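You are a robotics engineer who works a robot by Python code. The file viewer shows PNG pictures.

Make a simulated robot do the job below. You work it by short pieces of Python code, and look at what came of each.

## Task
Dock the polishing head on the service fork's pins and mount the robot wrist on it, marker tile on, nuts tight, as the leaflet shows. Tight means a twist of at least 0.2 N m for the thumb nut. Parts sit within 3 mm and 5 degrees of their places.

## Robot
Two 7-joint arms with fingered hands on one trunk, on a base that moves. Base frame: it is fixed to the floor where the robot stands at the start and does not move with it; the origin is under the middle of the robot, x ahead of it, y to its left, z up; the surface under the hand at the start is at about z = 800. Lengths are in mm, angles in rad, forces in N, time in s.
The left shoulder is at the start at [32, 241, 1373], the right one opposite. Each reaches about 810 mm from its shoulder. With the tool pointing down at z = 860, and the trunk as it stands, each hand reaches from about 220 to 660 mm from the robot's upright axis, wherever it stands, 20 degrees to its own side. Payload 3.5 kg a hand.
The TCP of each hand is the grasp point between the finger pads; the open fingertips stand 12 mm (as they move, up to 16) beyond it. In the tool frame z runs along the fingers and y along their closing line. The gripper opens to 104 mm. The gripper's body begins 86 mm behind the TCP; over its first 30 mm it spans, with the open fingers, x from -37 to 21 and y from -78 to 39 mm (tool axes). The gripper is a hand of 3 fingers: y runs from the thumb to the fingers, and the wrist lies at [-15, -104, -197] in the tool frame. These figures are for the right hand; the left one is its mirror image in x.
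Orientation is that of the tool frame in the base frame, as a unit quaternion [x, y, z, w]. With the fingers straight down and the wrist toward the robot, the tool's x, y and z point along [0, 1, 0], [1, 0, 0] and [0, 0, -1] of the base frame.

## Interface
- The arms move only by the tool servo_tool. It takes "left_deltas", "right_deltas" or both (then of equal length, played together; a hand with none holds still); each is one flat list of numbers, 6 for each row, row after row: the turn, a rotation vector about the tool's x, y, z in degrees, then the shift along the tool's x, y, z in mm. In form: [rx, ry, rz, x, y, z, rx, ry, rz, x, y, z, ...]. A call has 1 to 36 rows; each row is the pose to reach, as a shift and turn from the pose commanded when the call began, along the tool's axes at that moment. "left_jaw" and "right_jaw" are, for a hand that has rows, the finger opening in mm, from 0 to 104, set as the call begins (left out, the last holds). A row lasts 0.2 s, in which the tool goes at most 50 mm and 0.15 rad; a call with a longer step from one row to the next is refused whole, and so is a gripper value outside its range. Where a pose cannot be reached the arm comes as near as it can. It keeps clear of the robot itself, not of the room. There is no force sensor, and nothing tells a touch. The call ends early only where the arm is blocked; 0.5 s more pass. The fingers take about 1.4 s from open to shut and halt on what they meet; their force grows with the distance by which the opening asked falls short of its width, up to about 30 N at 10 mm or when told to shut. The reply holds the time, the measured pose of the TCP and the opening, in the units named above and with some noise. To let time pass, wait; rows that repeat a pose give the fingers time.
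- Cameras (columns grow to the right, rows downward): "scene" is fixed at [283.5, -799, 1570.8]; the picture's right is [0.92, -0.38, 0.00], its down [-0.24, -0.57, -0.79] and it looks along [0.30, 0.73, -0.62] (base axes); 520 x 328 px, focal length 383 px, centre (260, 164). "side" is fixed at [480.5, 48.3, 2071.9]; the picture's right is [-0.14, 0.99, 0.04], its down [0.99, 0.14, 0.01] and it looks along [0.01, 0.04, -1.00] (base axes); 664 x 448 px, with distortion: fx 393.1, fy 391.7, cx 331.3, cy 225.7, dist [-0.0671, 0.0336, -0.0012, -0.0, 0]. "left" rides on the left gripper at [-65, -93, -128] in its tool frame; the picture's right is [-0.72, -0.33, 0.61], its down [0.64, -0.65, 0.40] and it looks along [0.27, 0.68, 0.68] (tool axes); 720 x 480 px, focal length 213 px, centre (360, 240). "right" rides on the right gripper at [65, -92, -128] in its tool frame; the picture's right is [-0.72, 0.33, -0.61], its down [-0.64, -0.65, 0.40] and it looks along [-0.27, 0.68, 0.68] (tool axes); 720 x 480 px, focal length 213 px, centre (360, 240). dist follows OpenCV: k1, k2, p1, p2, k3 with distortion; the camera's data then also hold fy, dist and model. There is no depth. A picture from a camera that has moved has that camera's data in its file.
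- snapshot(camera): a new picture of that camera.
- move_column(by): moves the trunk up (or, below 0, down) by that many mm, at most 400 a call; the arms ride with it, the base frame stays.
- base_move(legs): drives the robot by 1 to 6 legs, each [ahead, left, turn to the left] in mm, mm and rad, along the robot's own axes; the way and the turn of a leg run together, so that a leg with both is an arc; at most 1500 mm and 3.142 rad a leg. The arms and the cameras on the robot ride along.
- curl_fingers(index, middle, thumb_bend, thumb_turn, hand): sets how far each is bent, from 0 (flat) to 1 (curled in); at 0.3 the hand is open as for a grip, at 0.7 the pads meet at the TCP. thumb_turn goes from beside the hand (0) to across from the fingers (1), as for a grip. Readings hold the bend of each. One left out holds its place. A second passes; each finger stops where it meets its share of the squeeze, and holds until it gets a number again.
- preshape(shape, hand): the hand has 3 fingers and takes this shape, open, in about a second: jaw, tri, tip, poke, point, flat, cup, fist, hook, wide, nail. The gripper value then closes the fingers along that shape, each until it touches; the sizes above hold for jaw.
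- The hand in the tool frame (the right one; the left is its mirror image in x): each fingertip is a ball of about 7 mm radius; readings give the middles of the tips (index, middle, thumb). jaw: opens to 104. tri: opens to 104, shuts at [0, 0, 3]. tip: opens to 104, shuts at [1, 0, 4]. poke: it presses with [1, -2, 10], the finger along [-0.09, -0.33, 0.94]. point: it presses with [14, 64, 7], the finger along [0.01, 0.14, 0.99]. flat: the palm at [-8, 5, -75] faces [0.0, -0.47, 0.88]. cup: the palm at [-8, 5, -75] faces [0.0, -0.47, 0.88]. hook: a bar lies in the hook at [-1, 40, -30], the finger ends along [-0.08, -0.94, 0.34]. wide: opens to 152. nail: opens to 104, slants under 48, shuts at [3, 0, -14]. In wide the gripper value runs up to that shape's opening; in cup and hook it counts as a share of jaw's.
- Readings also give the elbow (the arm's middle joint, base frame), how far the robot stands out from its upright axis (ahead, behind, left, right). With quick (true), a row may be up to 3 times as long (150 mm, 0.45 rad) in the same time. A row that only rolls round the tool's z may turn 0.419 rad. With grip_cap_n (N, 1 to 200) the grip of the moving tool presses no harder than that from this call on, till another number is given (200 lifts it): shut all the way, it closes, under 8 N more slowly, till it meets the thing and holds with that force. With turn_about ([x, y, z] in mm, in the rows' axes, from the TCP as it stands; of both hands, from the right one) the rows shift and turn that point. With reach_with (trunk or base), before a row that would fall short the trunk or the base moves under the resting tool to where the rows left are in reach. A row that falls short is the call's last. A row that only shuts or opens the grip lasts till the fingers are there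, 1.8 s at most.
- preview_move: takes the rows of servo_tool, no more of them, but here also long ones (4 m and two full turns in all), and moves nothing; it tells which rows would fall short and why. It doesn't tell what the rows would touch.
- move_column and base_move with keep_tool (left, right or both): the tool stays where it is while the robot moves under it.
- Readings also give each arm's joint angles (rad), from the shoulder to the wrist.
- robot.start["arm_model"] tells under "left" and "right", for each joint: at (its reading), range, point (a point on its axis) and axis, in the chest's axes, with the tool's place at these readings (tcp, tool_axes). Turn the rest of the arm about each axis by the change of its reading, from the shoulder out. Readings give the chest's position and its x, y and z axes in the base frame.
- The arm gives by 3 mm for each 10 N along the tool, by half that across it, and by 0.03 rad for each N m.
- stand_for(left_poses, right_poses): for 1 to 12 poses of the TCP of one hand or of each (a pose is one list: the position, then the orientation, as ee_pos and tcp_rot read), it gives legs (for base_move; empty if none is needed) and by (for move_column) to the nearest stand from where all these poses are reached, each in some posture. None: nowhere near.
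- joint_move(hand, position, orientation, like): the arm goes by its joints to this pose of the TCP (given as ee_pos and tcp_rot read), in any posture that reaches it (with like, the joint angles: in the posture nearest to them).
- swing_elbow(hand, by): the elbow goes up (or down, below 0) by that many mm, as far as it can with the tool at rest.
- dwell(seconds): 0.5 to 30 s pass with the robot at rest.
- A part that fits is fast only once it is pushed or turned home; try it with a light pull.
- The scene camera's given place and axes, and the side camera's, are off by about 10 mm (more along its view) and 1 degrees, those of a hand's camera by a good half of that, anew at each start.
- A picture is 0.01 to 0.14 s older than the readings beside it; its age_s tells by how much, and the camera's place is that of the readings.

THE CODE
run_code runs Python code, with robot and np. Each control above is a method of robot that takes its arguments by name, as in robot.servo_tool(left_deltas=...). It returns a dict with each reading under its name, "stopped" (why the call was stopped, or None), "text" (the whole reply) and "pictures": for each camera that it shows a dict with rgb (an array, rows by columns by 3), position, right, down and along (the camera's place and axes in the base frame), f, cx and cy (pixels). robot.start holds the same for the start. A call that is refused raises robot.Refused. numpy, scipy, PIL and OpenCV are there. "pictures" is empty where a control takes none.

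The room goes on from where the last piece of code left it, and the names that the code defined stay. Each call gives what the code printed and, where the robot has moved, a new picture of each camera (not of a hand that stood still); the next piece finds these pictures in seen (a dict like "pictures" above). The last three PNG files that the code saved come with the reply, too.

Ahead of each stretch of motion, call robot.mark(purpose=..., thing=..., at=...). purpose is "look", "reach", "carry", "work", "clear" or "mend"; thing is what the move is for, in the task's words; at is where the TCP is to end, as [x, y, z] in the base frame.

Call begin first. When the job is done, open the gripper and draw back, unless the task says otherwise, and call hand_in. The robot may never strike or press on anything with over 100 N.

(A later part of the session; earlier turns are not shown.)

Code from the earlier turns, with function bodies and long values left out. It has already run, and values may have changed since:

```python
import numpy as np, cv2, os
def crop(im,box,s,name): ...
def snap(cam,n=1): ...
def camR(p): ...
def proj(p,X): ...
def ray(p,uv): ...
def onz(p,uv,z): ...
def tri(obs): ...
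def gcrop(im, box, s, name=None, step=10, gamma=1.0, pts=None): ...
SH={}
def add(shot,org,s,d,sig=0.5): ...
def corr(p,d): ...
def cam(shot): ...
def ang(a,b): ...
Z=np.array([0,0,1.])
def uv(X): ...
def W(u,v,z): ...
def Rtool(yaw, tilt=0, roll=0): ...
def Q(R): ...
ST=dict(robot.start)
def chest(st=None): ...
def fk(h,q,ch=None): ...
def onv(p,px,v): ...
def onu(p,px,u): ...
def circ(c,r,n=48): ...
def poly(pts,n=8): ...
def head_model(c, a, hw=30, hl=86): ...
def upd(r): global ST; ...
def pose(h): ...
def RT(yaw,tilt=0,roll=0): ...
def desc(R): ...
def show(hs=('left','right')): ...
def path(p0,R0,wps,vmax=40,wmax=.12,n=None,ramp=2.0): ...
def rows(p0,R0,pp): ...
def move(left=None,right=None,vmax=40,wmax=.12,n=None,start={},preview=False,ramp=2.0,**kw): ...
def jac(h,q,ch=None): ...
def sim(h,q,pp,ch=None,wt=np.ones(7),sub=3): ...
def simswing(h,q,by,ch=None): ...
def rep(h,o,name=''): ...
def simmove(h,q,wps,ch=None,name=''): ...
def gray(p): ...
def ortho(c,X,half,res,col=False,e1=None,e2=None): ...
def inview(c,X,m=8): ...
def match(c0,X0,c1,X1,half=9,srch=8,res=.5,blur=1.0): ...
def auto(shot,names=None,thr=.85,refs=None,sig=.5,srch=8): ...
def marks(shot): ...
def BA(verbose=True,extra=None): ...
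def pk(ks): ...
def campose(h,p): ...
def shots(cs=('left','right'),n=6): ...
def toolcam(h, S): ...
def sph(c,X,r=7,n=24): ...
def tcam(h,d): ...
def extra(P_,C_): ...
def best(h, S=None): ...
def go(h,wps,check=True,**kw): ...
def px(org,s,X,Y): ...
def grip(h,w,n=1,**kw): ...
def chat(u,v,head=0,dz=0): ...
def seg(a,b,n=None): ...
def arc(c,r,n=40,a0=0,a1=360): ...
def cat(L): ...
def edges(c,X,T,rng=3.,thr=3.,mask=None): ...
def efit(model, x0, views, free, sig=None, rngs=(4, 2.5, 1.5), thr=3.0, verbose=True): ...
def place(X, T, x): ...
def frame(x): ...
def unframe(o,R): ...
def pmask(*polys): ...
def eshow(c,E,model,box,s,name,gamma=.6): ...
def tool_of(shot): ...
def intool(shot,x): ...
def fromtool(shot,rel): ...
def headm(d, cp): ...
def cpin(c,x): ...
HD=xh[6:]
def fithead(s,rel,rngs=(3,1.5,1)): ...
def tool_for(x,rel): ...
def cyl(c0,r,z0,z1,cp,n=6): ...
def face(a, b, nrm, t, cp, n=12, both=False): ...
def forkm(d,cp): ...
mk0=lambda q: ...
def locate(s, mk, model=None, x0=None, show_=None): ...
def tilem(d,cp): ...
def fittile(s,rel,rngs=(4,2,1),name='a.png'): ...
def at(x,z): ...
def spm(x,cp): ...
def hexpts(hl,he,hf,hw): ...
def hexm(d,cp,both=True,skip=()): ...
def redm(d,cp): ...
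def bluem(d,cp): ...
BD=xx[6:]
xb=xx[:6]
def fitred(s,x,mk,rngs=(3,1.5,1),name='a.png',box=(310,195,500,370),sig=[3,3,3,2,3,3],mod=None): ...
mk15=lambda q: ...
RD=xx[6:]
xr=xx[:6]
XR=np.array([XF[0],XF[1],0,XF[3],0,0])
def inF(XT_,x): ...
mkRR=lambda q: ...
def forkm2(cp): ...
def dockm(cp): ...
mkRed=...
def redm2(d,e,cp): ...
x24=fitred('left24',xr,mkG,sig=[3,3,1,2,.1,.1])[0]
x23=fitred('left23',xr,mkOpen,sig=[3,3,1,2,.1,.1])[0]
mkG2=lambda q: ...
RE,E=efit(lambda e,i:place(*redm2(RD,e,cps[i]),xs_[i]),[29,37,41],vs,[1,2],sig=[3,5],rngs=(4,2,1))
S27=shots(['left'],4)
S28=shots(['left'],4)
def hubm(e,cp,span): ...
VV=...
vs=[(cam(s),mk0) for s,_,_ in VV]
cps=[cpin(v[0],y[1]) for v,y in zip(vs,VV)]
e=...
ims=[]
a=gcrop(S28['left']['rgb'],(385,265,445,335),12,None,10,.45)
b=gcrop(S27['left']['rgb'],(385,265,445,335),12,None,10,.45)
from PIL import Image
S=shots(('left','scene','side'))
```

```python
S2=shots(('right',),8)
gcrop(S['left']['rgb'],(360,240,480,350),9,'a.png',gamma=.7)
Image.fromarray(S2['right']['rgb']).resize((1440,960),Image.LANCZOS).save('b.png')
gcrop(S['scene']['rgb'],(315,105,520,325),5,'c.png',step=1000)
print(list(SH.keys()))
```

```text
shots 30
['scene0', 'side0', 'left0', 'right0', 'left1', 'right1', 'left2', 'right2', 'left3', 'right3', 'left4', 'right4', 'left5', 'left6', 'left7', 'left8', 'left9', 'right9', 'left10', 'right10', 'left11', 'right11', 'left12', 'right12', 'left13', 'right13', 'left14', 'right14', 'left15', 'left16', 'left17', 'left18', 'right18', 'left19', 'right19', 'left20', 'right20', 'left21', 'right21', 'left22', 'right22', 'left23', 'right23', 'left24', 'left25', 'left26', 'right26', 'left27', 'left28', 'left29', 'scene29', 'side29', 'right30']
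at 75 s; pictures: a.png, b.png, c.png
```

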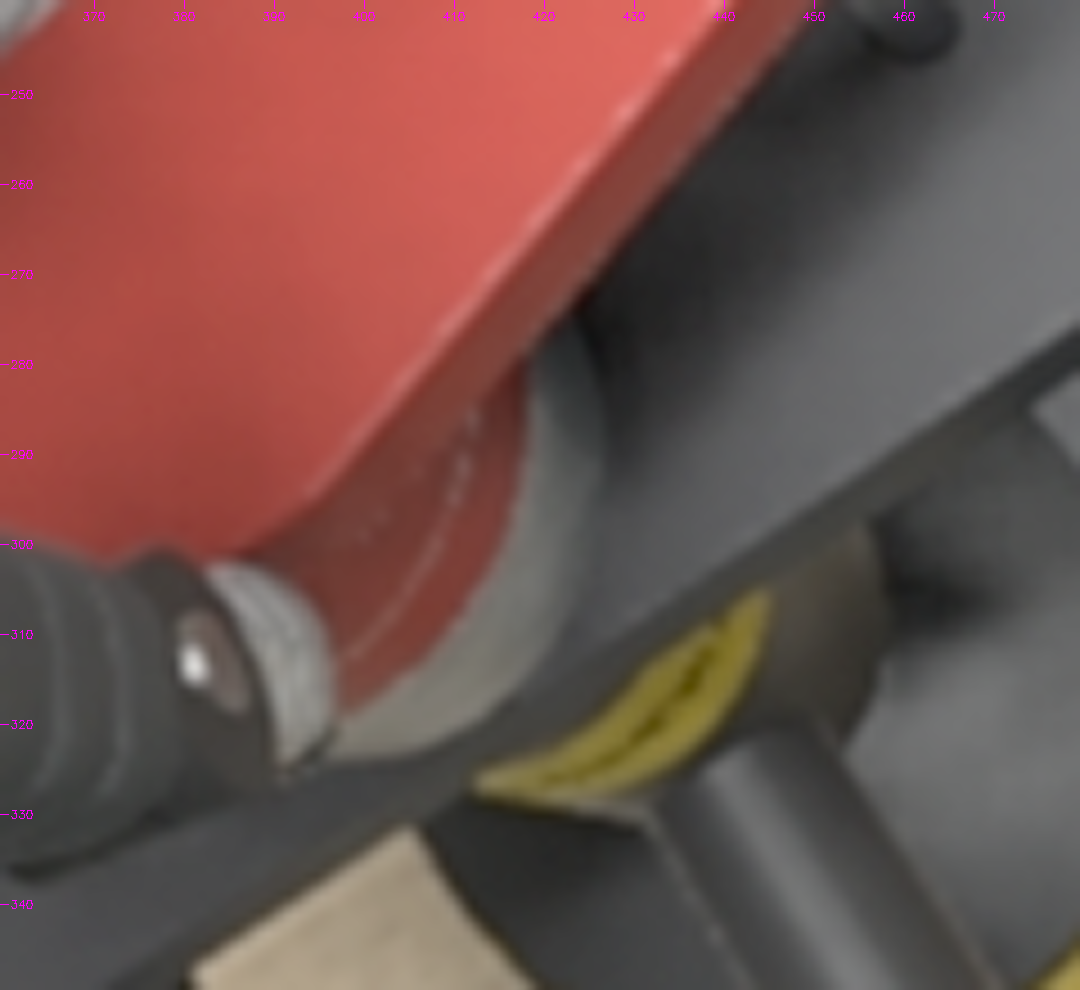

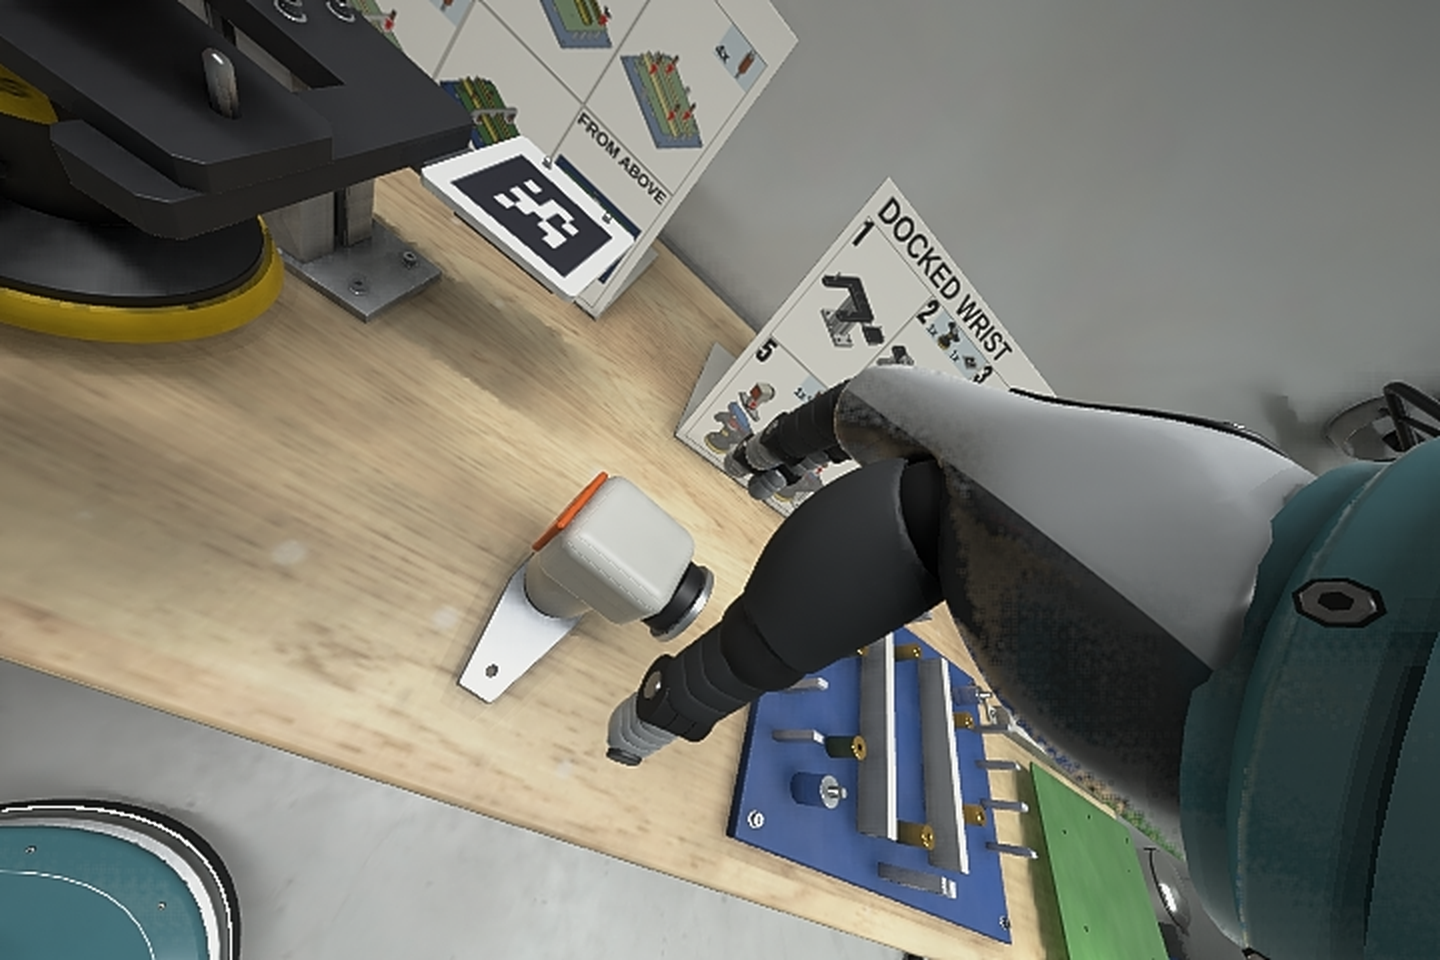

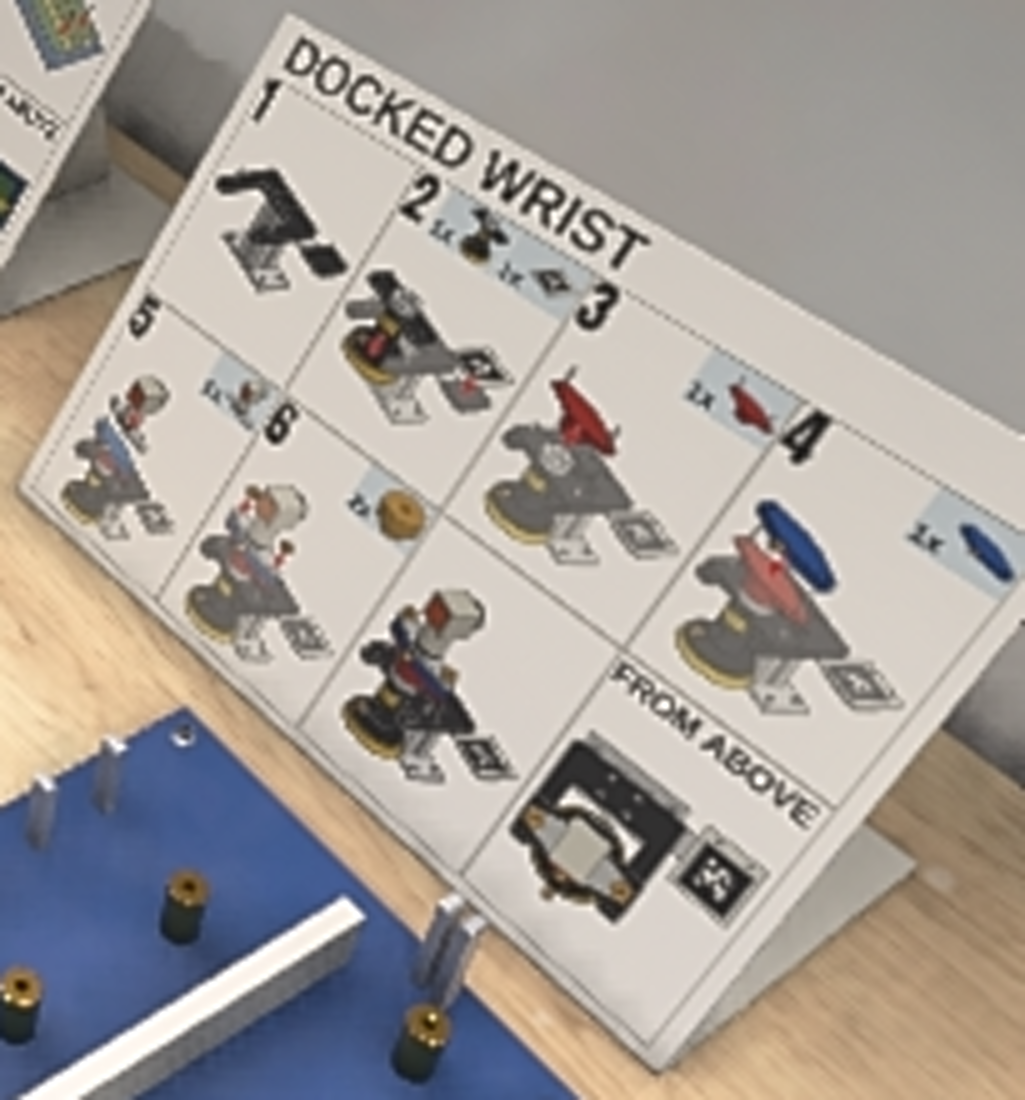

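```python
robot.mark(purpose='work',thing='red plate',at=[float(x) for x in W(544.6,68.8,1012)])
r=upd(robot.servo_tool(left_deltas=[0,0,0,0,0,2.5, 0,0,0,0,0,4.5]))
show(['left'])
S3=shots(('left',),6)
a=gcrop(S['left']['rgb'],(380,170,500,350),5); b=gcrop(S3['left']['rgb'],(380,170,500,350),5)
Image.fromarray(np.hstack([a,b])).save('a.png')
# flow of red and head regions
def shift(i0,i1,box):
    x0,y0,x1,y1=box; A=cv2.cvtColor(i0,cv2.COLOR_RGB2GRAY).astype(np.float32); B=cv2.cvtColor(i1,cv2.COLOR_RGB2GRAY).astype(np.float32)
    M=np.eye(2,3,dtype=np.float32); M[:,2]=[x0,y0]
    cc,M=cv2.findTransformECC(A[y0:y1,x0:x1],B,M,cv2.MOTION_TRANSLATION,(3,100,1e-5),None,3); return (M[:,2]-[x0,y0]).round(2),round(cc,3)
for nm,bx in dict(redend=(425,195,468,235),stud=(398,178,430,212),headcorner=(480,240,525,290),tile=(430,110,520,180),nip=(450,340,490,385),hub=(395,285,430,322)).items():
    print(nm,shift(S['left']['rgb'],S3['left']['rgb'],bx))
```

```text
left uvz [ 545.53   68.44 1013.1 ] yaw,tilt,roll [ 0.03 -0.11  1.62] w 47.3 elbow [ 343.06  322.09 1109.9 ] q [0.908, 0.586, -0.902, 2.039, 0.45, -1.751, 1.077]
t 75.4 base [45.5, -23.5, -0.001] chest [68.6, -25.1, 1276.3] [0.997, 0.0014, -0.0771]
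shots 31
redend (array([ 0.1 , -0.36]), 0.995)
stud (array([-0.14, -0.23]), 0.989)
headcorner (array([ 0.78, -0.21]), 0.999)
tile (array([ 0.29, -0.55]), 0.998)
nip (array([0.55, 0.3 ]), 0.998)
hub (array([-0.16,  0.09]), 0.963)
at 75 s; pictures: scene, side, a.png
```

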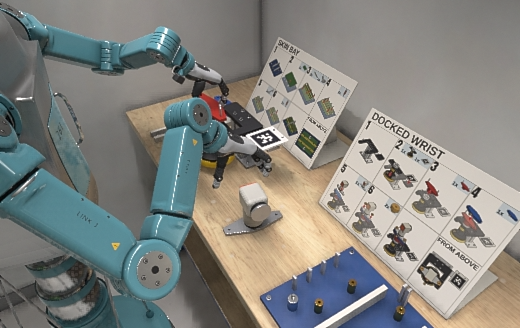

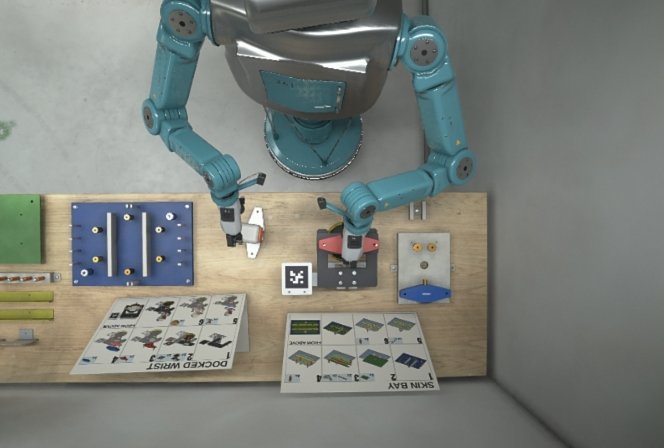

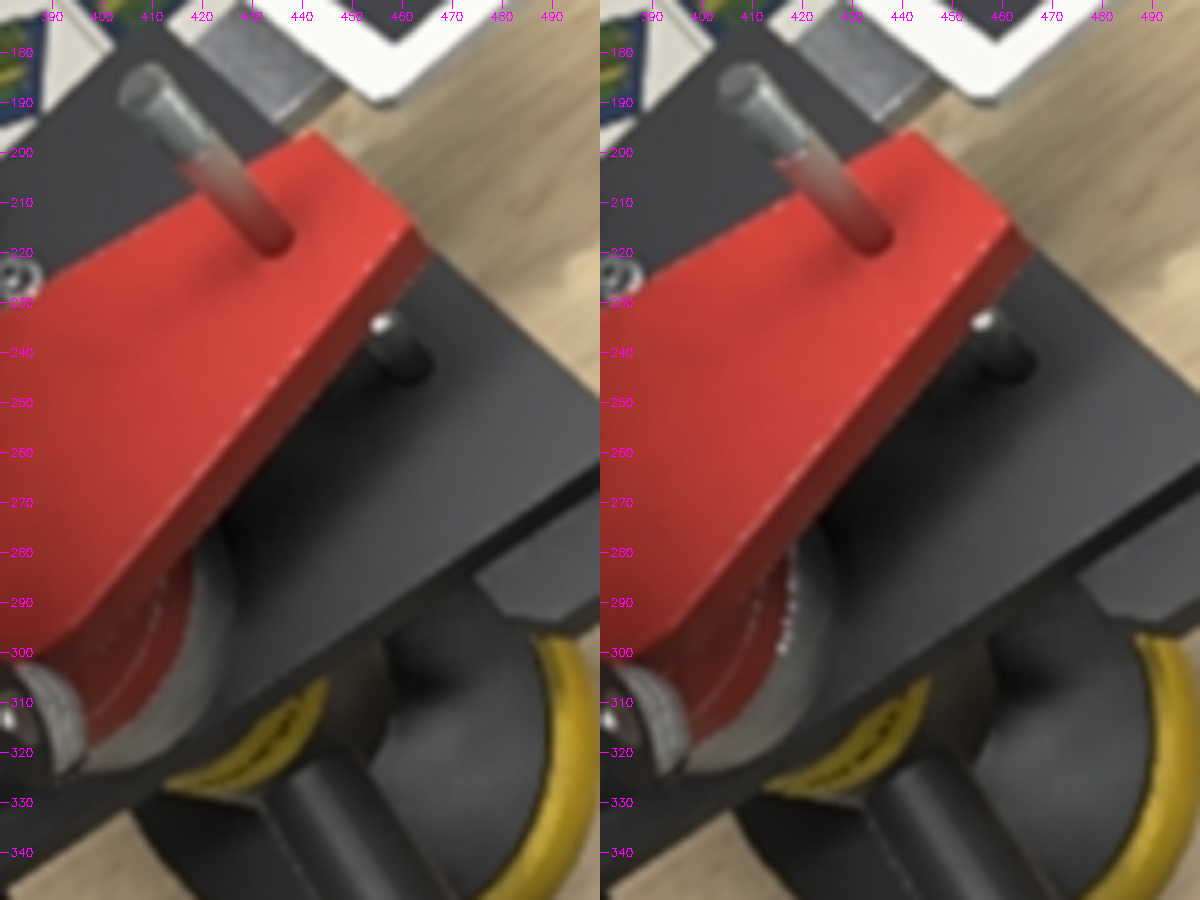

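```python
robot.mark(purpose='clear',thing='red plate',at=[float(x) for x in W(545,72,1075)])
p0,R0=best('left')
pc=p0+R0[:,2]*8.0   # commanded pose lies about 8 mm lower
wps=[(p0,R0),(p0+Z*20,R0),(W(545,72,1078),RT(0))]
pp=[(p0,R0),(p0+Z*1,R0)]+path(p0+Z*1,R0,wps[1:],vmax=25,ramp=1.5)
r=upd(robot.servo_tool(left_deltas=rows(pc,R0,pp),left_jaw=96))
show(['left'])
S=shots(('left',),8)
Image.fromarray(S['left']['rgb']).resize((1440,960),Image.LANCZOS).save('a.png')
```

```text
left uvz [ 543.55   70.84 1078.5 ] yaw,tilt,roll [-0.05  0.37  0.59] w 96.1 elbow [ 364.27  312.04 1138.1 ] q [1.04, 0.576, -0.82, 2.077, 0.597, -1.895, 1.063]
t 77.2 base [45.5, -23.5, -0.001] chest [69.6, -24.9, 1275.8] [0.9969, 0.0013, -0.079]
shots 32
at 77 s; pictures: scene, left, side, a.png
```

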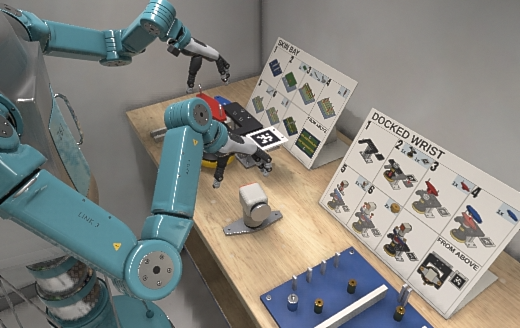

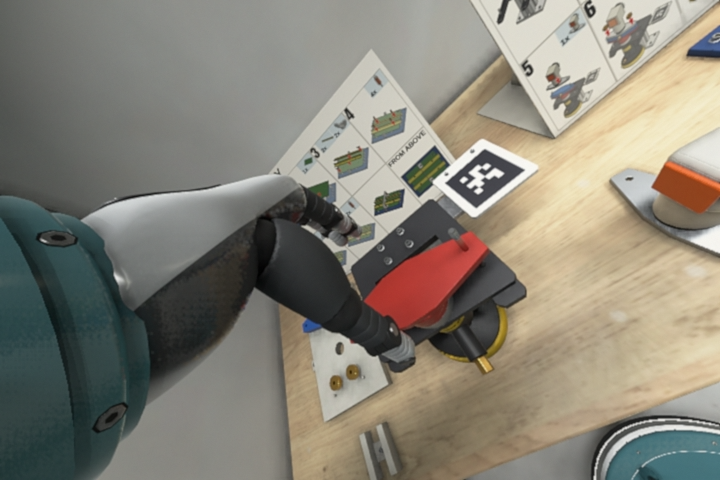

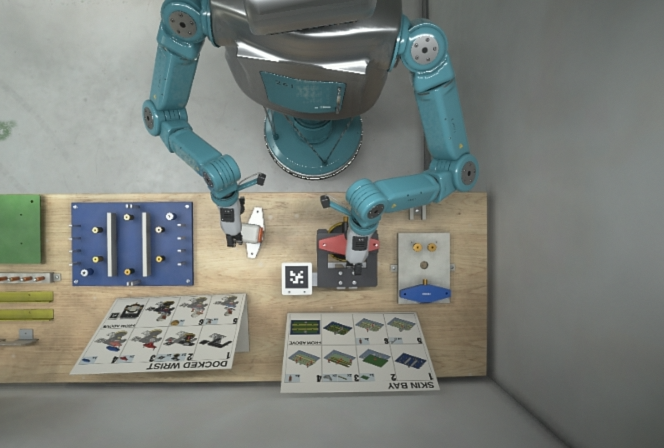

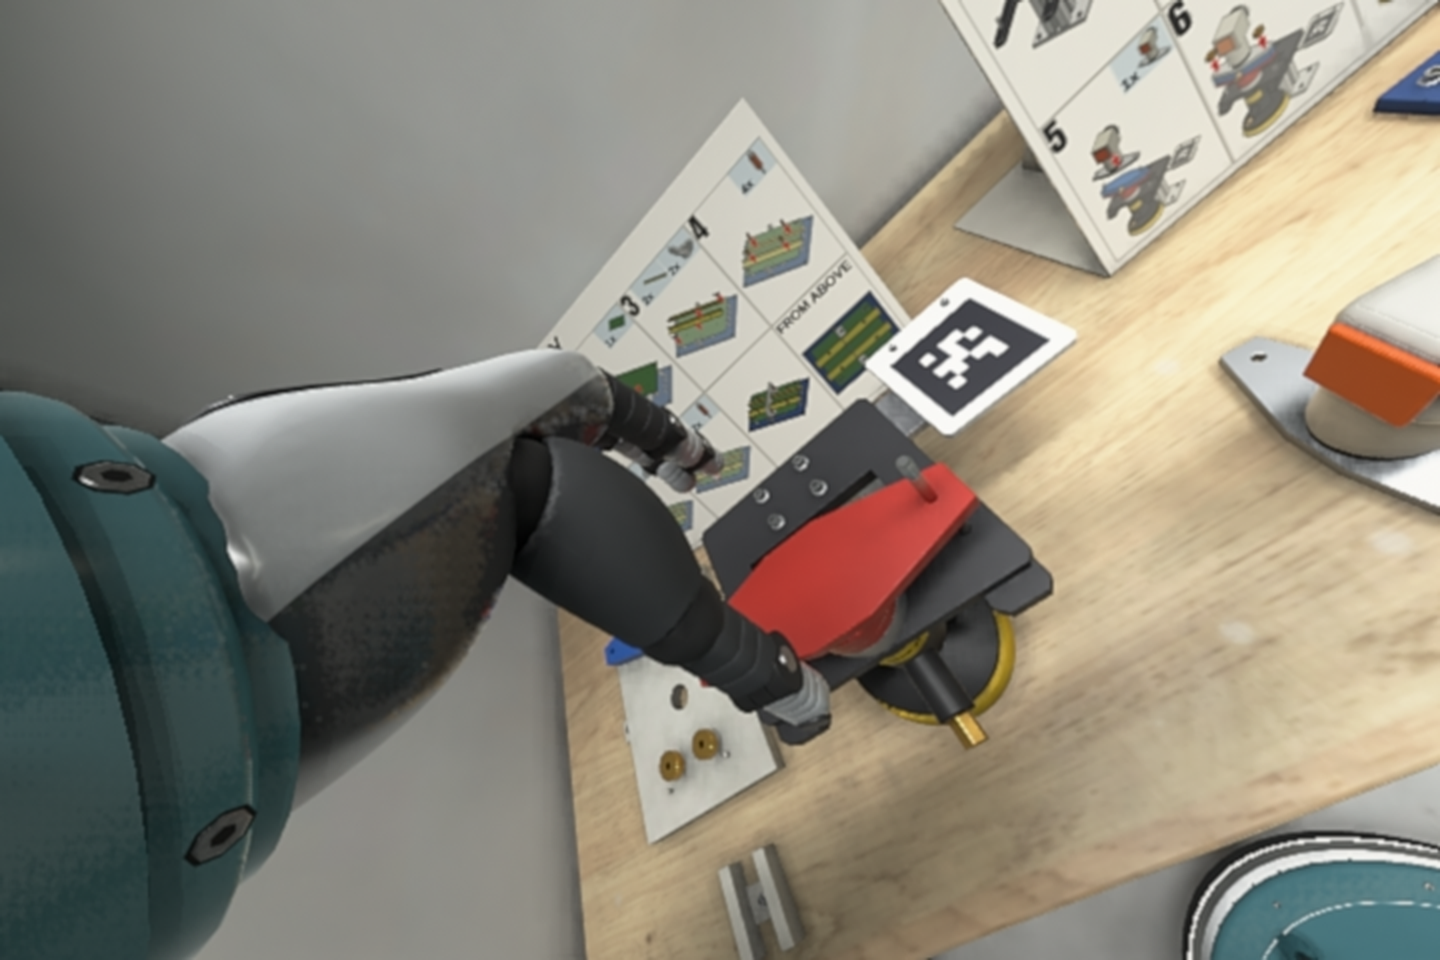

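```python
print(RD,RE,XR)
mkO96=pmask([(0,190),(290,170),(335,200),(365,228),(345,250),(355,280),(385,312),(402,325),(418,345),(418,368),(395,372),(360,352),(320,330),(250,290),(150,410),(100,480),(0,480)])
redarea=pmask([(360,300),(400,260),(448,240),(447,224),(473,228),(492,250),(455,300),(452,320),(420,332),(395,330)])
mk=lambda q: mkO96(q)&redarea(q)
locate('left32',mk,model=dockm,show_=((335,130,550,390),4,'a.png'))
x,rel=fitred('left32',np.array([543.1,70.3,1015.,-1,0,0]),mkO96,name='b.png',box=(340,215,500,360),mod=lambda cp:redm2(RD,RE,cp))
print(uv(tool_of('left32')[0]),desc(tool_of('left32')[1]))
```

```text
[81.85 10.86 15.31 28.12  8.33 67.95  2.78] [29.   33.6  39.08] [543.87  70.37   0.     0.06   0.     0.  ]
locate left32 [-0.01 -0.1   0.06] [-0.6   2.18  0.56] n 271 med 0.24385865170942528
fit [ 541.92   70.96 1018.44   -0.55   -0.09   -1.12] n [93] med px 0.17 sd [0.3  0.08 0.46 0.18 0.19 0.23]
[-2.23 -1.52 60.2 ]
[ 543.74   72.46 1078.65] [0.01 0.29 0.7 ]
at 77 s; pictures: a.png, b.png
```

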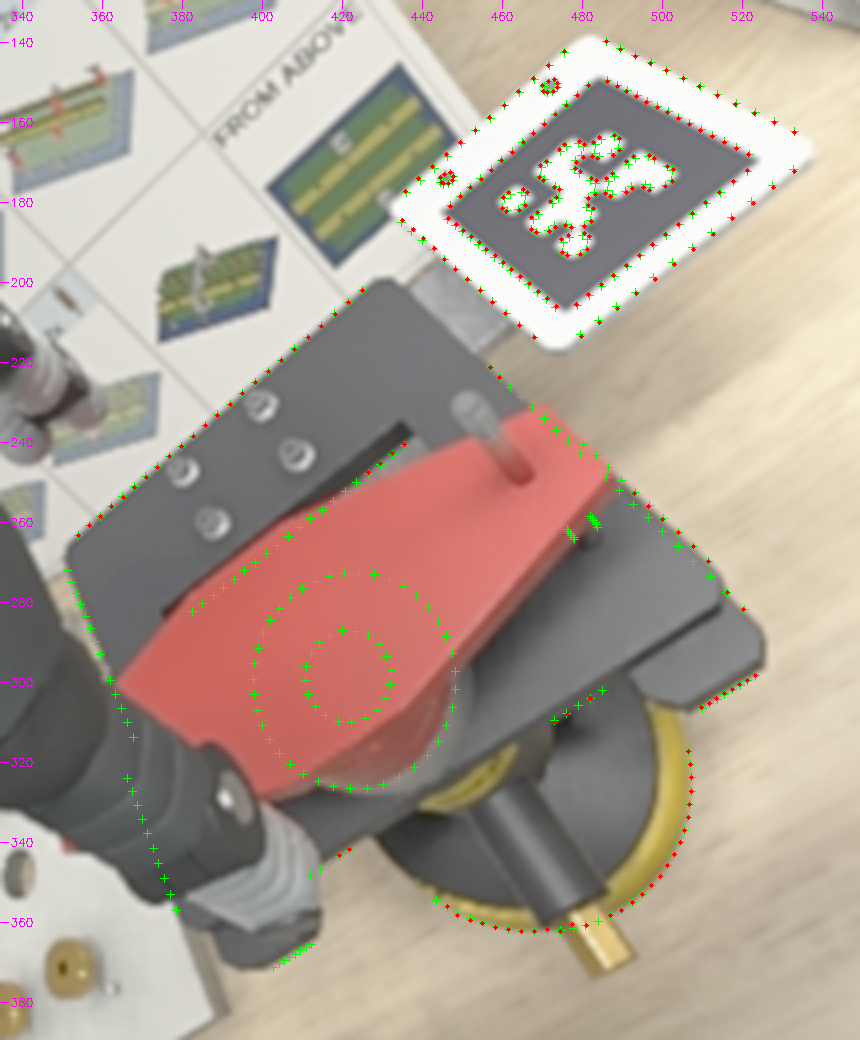

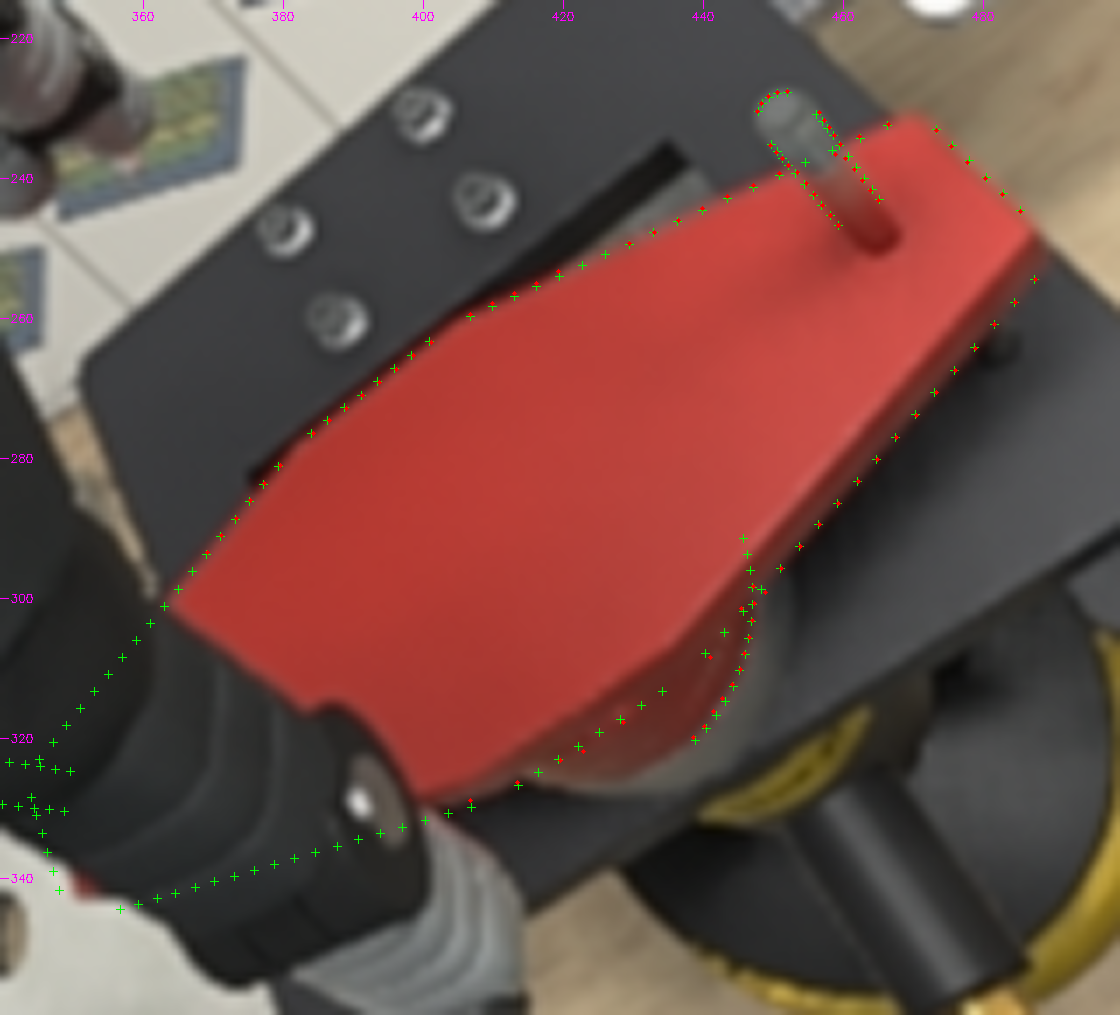

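```python
print('HD',HD)
# constrained fit of the red plate
for s,mk_ in (('left32',mkO96),('left29',mkG2)):
    if s=='left29': locate(s,lambda q:mkG2(q)&mkRed(q),model=dockm)
    cp=cpin(cam(s),np.array([543.87,70.37,1015.,0,0,0]))
    x,E=efit(lambda x,i:place(*redm(RD,cp),x),np.array([543.87,70.37,1015.,-.5,0,0]),[(cam(s),mk_)],[2,3],rngs=(3,1.5,1))
ims=[]
for s in ('left25','left26','left27','left28','left31'):
    ims.append(gcrop(SH[s][1]['rgb'],(385,265,440,340),6,gamma=.6))
Image.fromarray(np.hstack(ims)).save('a.png')
for s in ('left25','left26','left27','left28','left31'): print(s,uv(tool_of(s)[0]))
q=ST['left_joint angles']
wps=[(W(590,200,1075),RT(0)),(W(680,318,960),RT(0)),(W(704,329,880),RT(0))]
q1=simmove('left',q,wps,name='to blue'); q2=simmove('left',q1,[(W(704,329,829),RT(0))],name='down')
q3=simmove('left',q2,[(W(700,328,900),RT(0)),(W(640,290,1050),RT(0)),(W(580,200,1090),RT(0)),(W(534,69,1085),RT(0))],name='carry')
```

```text
HD [  87.35   29.74   71.3     3.58   29.01   16.88   12.41   61.86 -122.     10.  ]
fit [ 543.87   70.37 1015.77   -1.18    0.      0.  ] n [65] med px 0.37 sd [0.16 0.1 ]
locate left29 [ 0.13 -0.07 -0.18] [0.81 0.09 0.  ] n 280 med 0.2365677518377325
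fit [ 543.87   70.37 1014.78   -0.62    0.      0.  ] n [72] med px 0.57 sd [0.12 0.07]
left25 [623.9  328.82 909.42]
left26 [ 547.28   71.17 1048.58]
left27 [ 544.31   68.96 1021.64]
left28 [ 544.59   68.78 1013.91]
left31 [ 544.15   68.57 1013.47]
to blue elbow vmax 419 zmin 1119 end elbow [ 323.  361. 1119.] wrist vmax 344 q [ 0.85  0.73 -0.66  0.98  0.82 -0.84  0.2 ] margin [1.94 1.   1.76 0.43 2.04 0.13 1.95]
down elbow vmax 357 zmin 1107 end elbow [ 332.  336. 1107.] wrist vmax 344 q [ 0.85  0.63 -0.67  0.76  0.85 -0.7   0.08] margin [1.99 1.03 1.89 0.73 2.01 1.19 2.82]
carry elbow vmax 425 zmin 1109 end elbow [ 365.  318. 1142.] wrist vmax 344 q [ 1.05  0.59 -0.83  2.13  0.62 -1.92  1.1 ] margin [1.92 0.99 1.74 0.38 2.   0.09 1.9 ]
at 77 s; pictures: a.png
```

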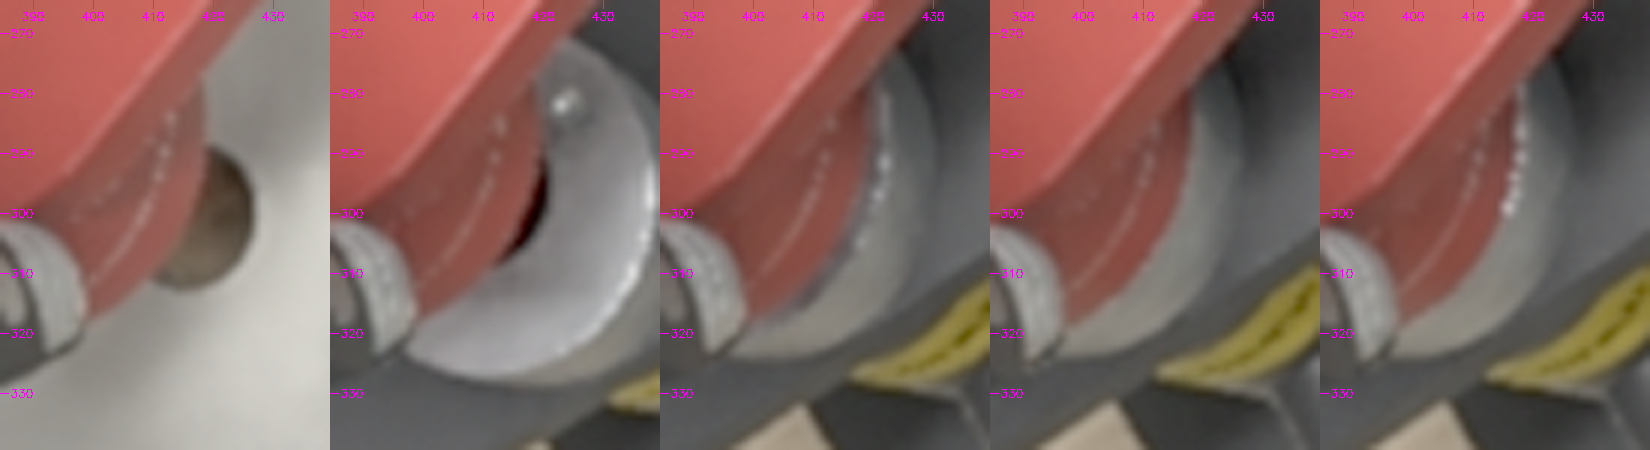

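```python
robot.mark(purpose='reach',thing='blue force plate',at=[float(x) for x in W(704,329,829)])
go('left',[(W(590,200,1070),RT(0)),(W(682,318,960),RT(0)),(W(704,329,872),RT(0))],vmax=42)
S=shots(('left',),8)
Image.fromarray(S['left']['rgb']).resize((1440,960),Image.LANCZOS).save('a.png')
```

```text
sim elbow vmax 418 zmin 1117 end elbow [ 324.  358. 1117.] wrist vmax 344 q [ 0.84  0.71 -0.67  0.95  0.82 -0.82  0.18] margin [1.94 1.   1.76 0.43 2.04 0.13 1.95]
left uvz [704.43 327.45 870.9 ] yaw,tilt,roll [-0.13 -0.21 -0.42] w 96.1 elbow [ 326.94  356.06 1116.1 ] q [0.845, 0.702, -0.651, 0.927, 0.827, -0.813, 0.164]
t 80.2 base [45.5, -23.5, -0.001] chest [68.9, -25.7, 1275.6] [0.9969, 0.0013, -0.0784]
shots 33
at 80 s; pictures: scene, left, side, a.png
```

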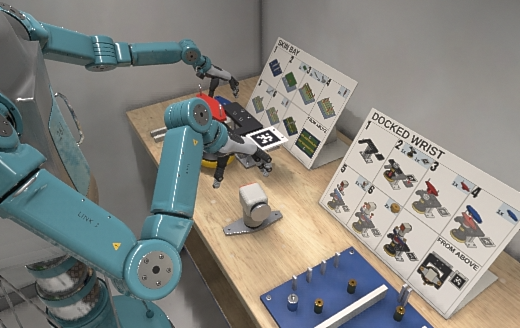

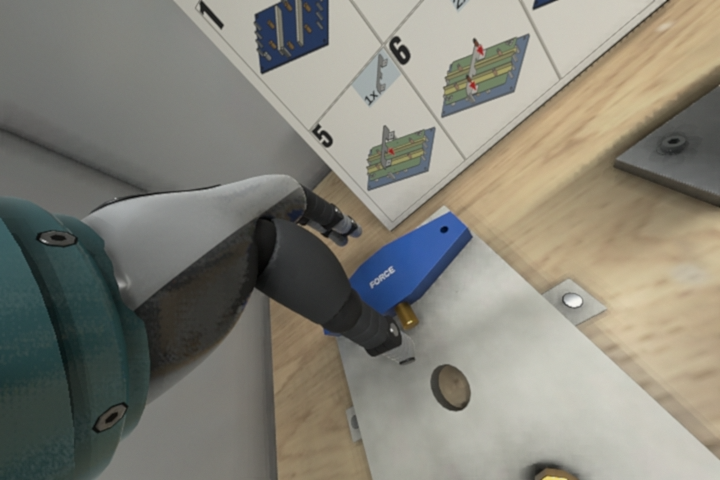

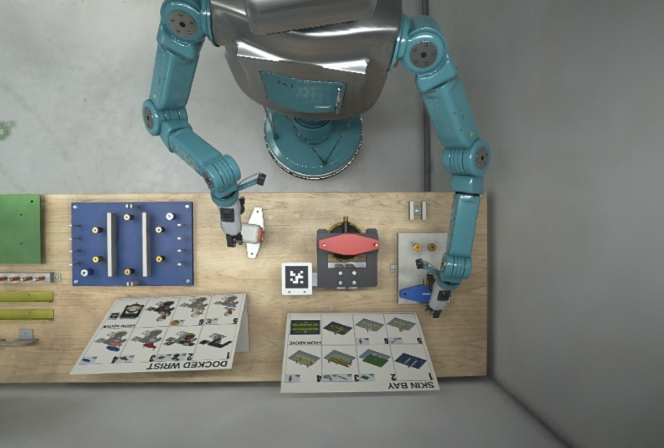

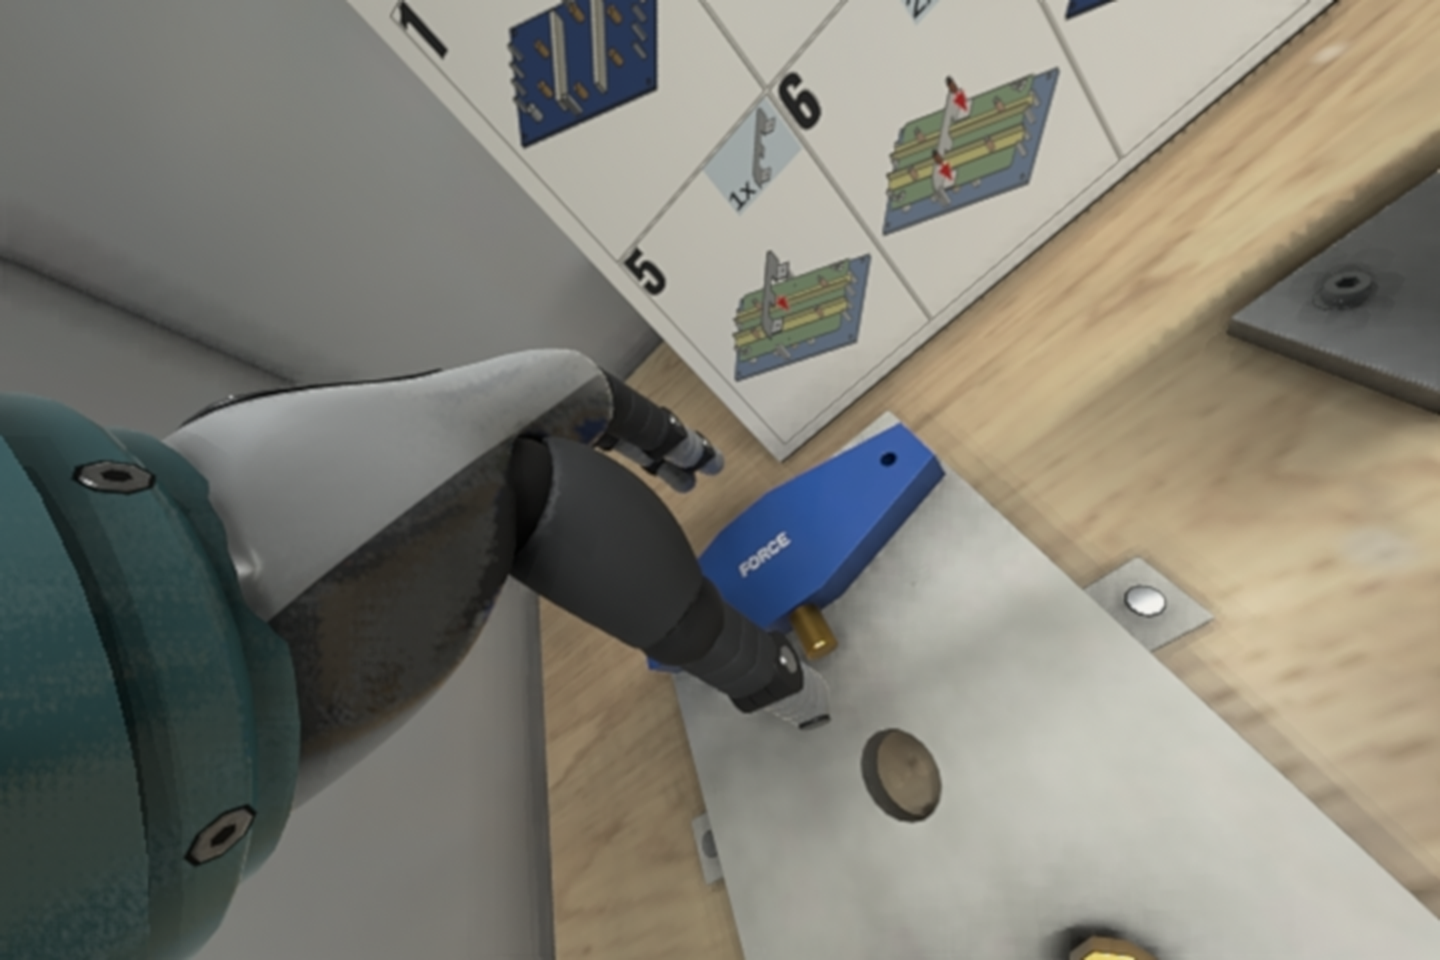

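```python
print(xb)
x,rel=fitred('left33',np.array([714.0,330.2,839.0,0,0,0]),mkO96,name='a.png',box=(315,200,480,345),mod=lambda cp:bluem(BD,cp),sig=[3,3,1.5,2,.3,.3])
print(uv(tool_of('left33')[0]),desc(tool_of('left33')[1]))
gcrop(SH['left33'][1]['rgb'],(380,285,440,340),16,'b.png',step=5,gamma=.7)
gcrop(SH['left33'][1]['rgb'],(420,200,480,255),16,'c.png',step=5,gamma=.7)
xb33=x
```

```text
[714.03 330.2  839.02   0.     0.     0.  ]
fit [715.05 330.44 837.78   0.23   0.31   0.08] n [70] med px 0.07 sd [0.25 0.1  0.37 0.21 0.28 0.27]
[ 0.86 10.36 33.38]
[704.63 329.74 871.15] [-0.03 -0.09 -0.27]
at 80 s; pictures: a.png, b.png, c.png
```

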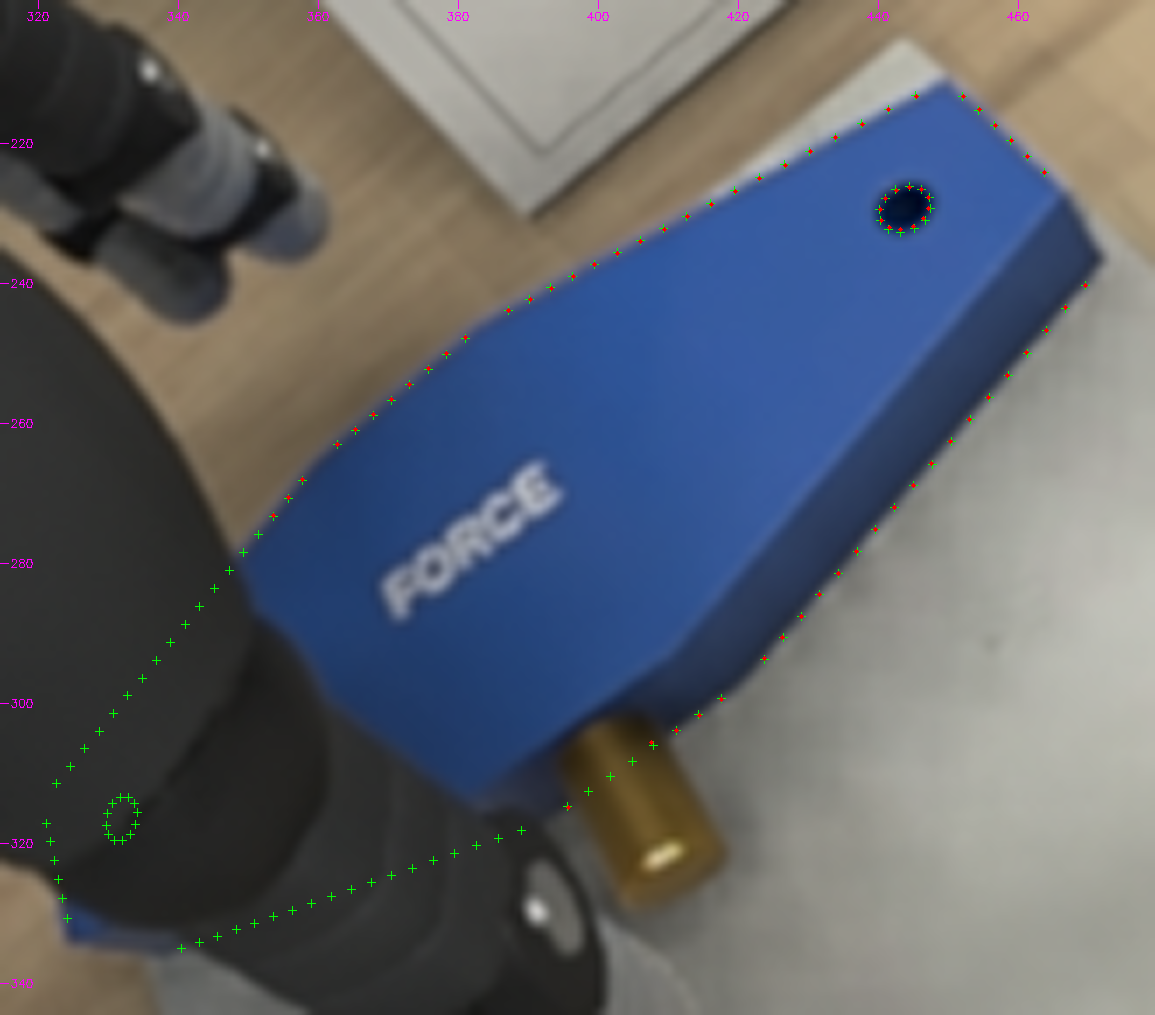

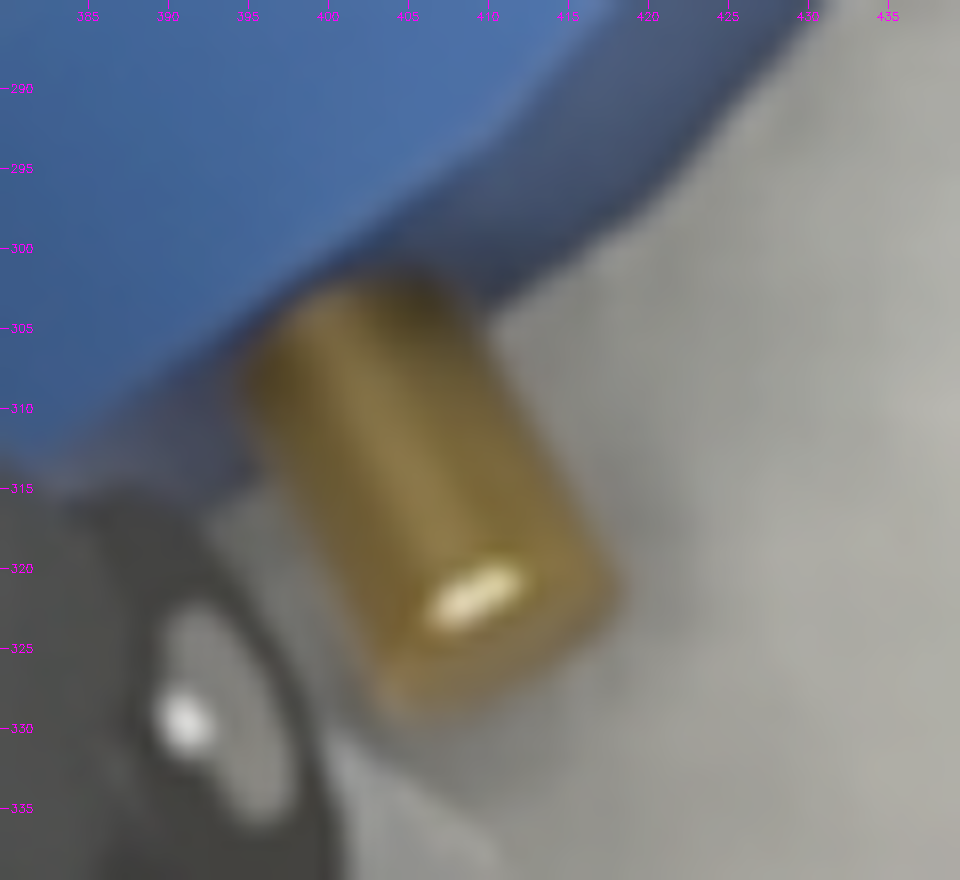

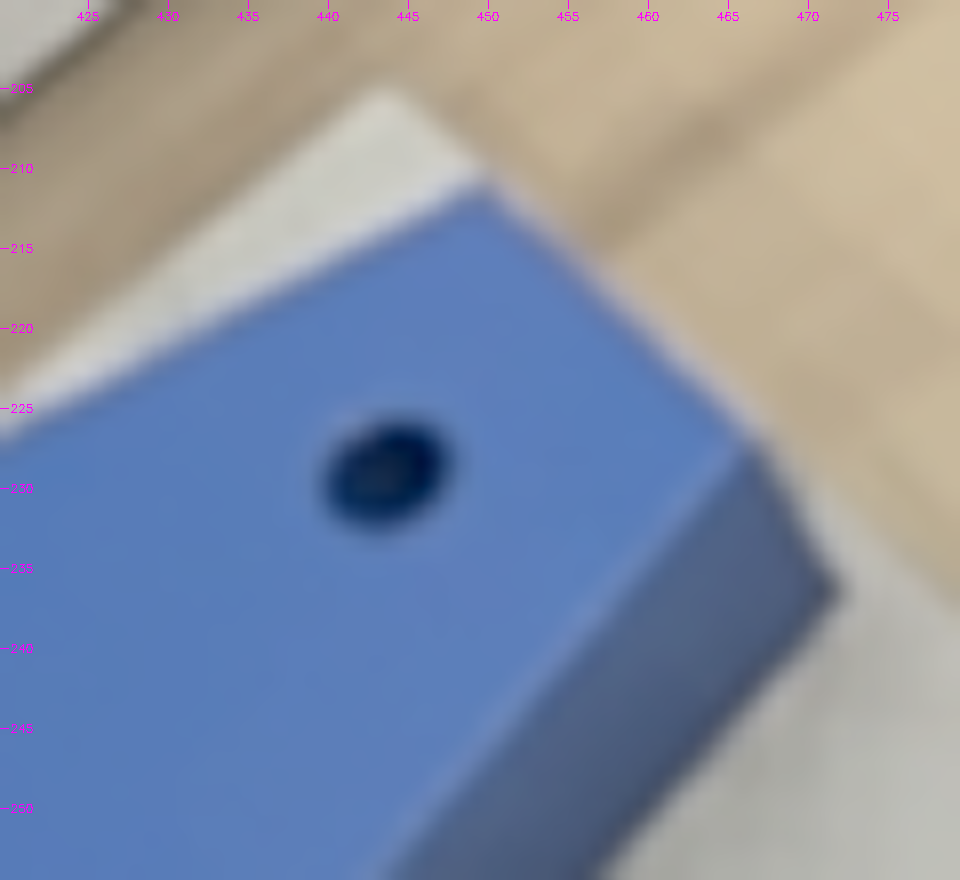

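```python
def nipm(p,cp):
    r,L,zc=p; t=np.radians(np.arange(0,360,20))
    Xc=np.c_[np.full(len(t),-L),r*np.cos(t),zc+r*np.sin(t)]; Tc=np.c_[0*t,-np.sin(t),np.cos(t)]
    a=np.arctan2(cp[2]-zc,cp[1]); keep=np.cos(t-a)<-.3
    out=[(Xc[keep],Tc[keep])]
    for s in(1,-1):
        b=a+s*np.pi/2; out.append(seg(np.array([-33,r*np.cos(b),zc+r*np.sin(b)]),np.array([-L+2,r*np.cos(b),zc+r*np.sin(b)]),6))
    return cat(out)
cp=cpin(cam('left33'),xb33)
NP,E=efit(lambda p,i:place(*nipm(p,cp),xb33),np.array([5.,46.,-9.5]),[(cam('left33'),mkO96)],range(3),rngs=(3,2,1))
eshow(cam('left33'),E[0],place(*nipm(NP,cp),xb33),(380,285,440,340),14,'a.png')
print(ST['left_fingertips'])
```

```text
fit [ 6.45 46.55 -8.69] n [19] med px 0.07 sd [0.07 0.13 0.22]
[[-5.9, 51.6, 5.3], [10.3, 55.1, 4.3], [-0.1, -55.9, 3.2]]
at 80 s; pictures: a.png
```

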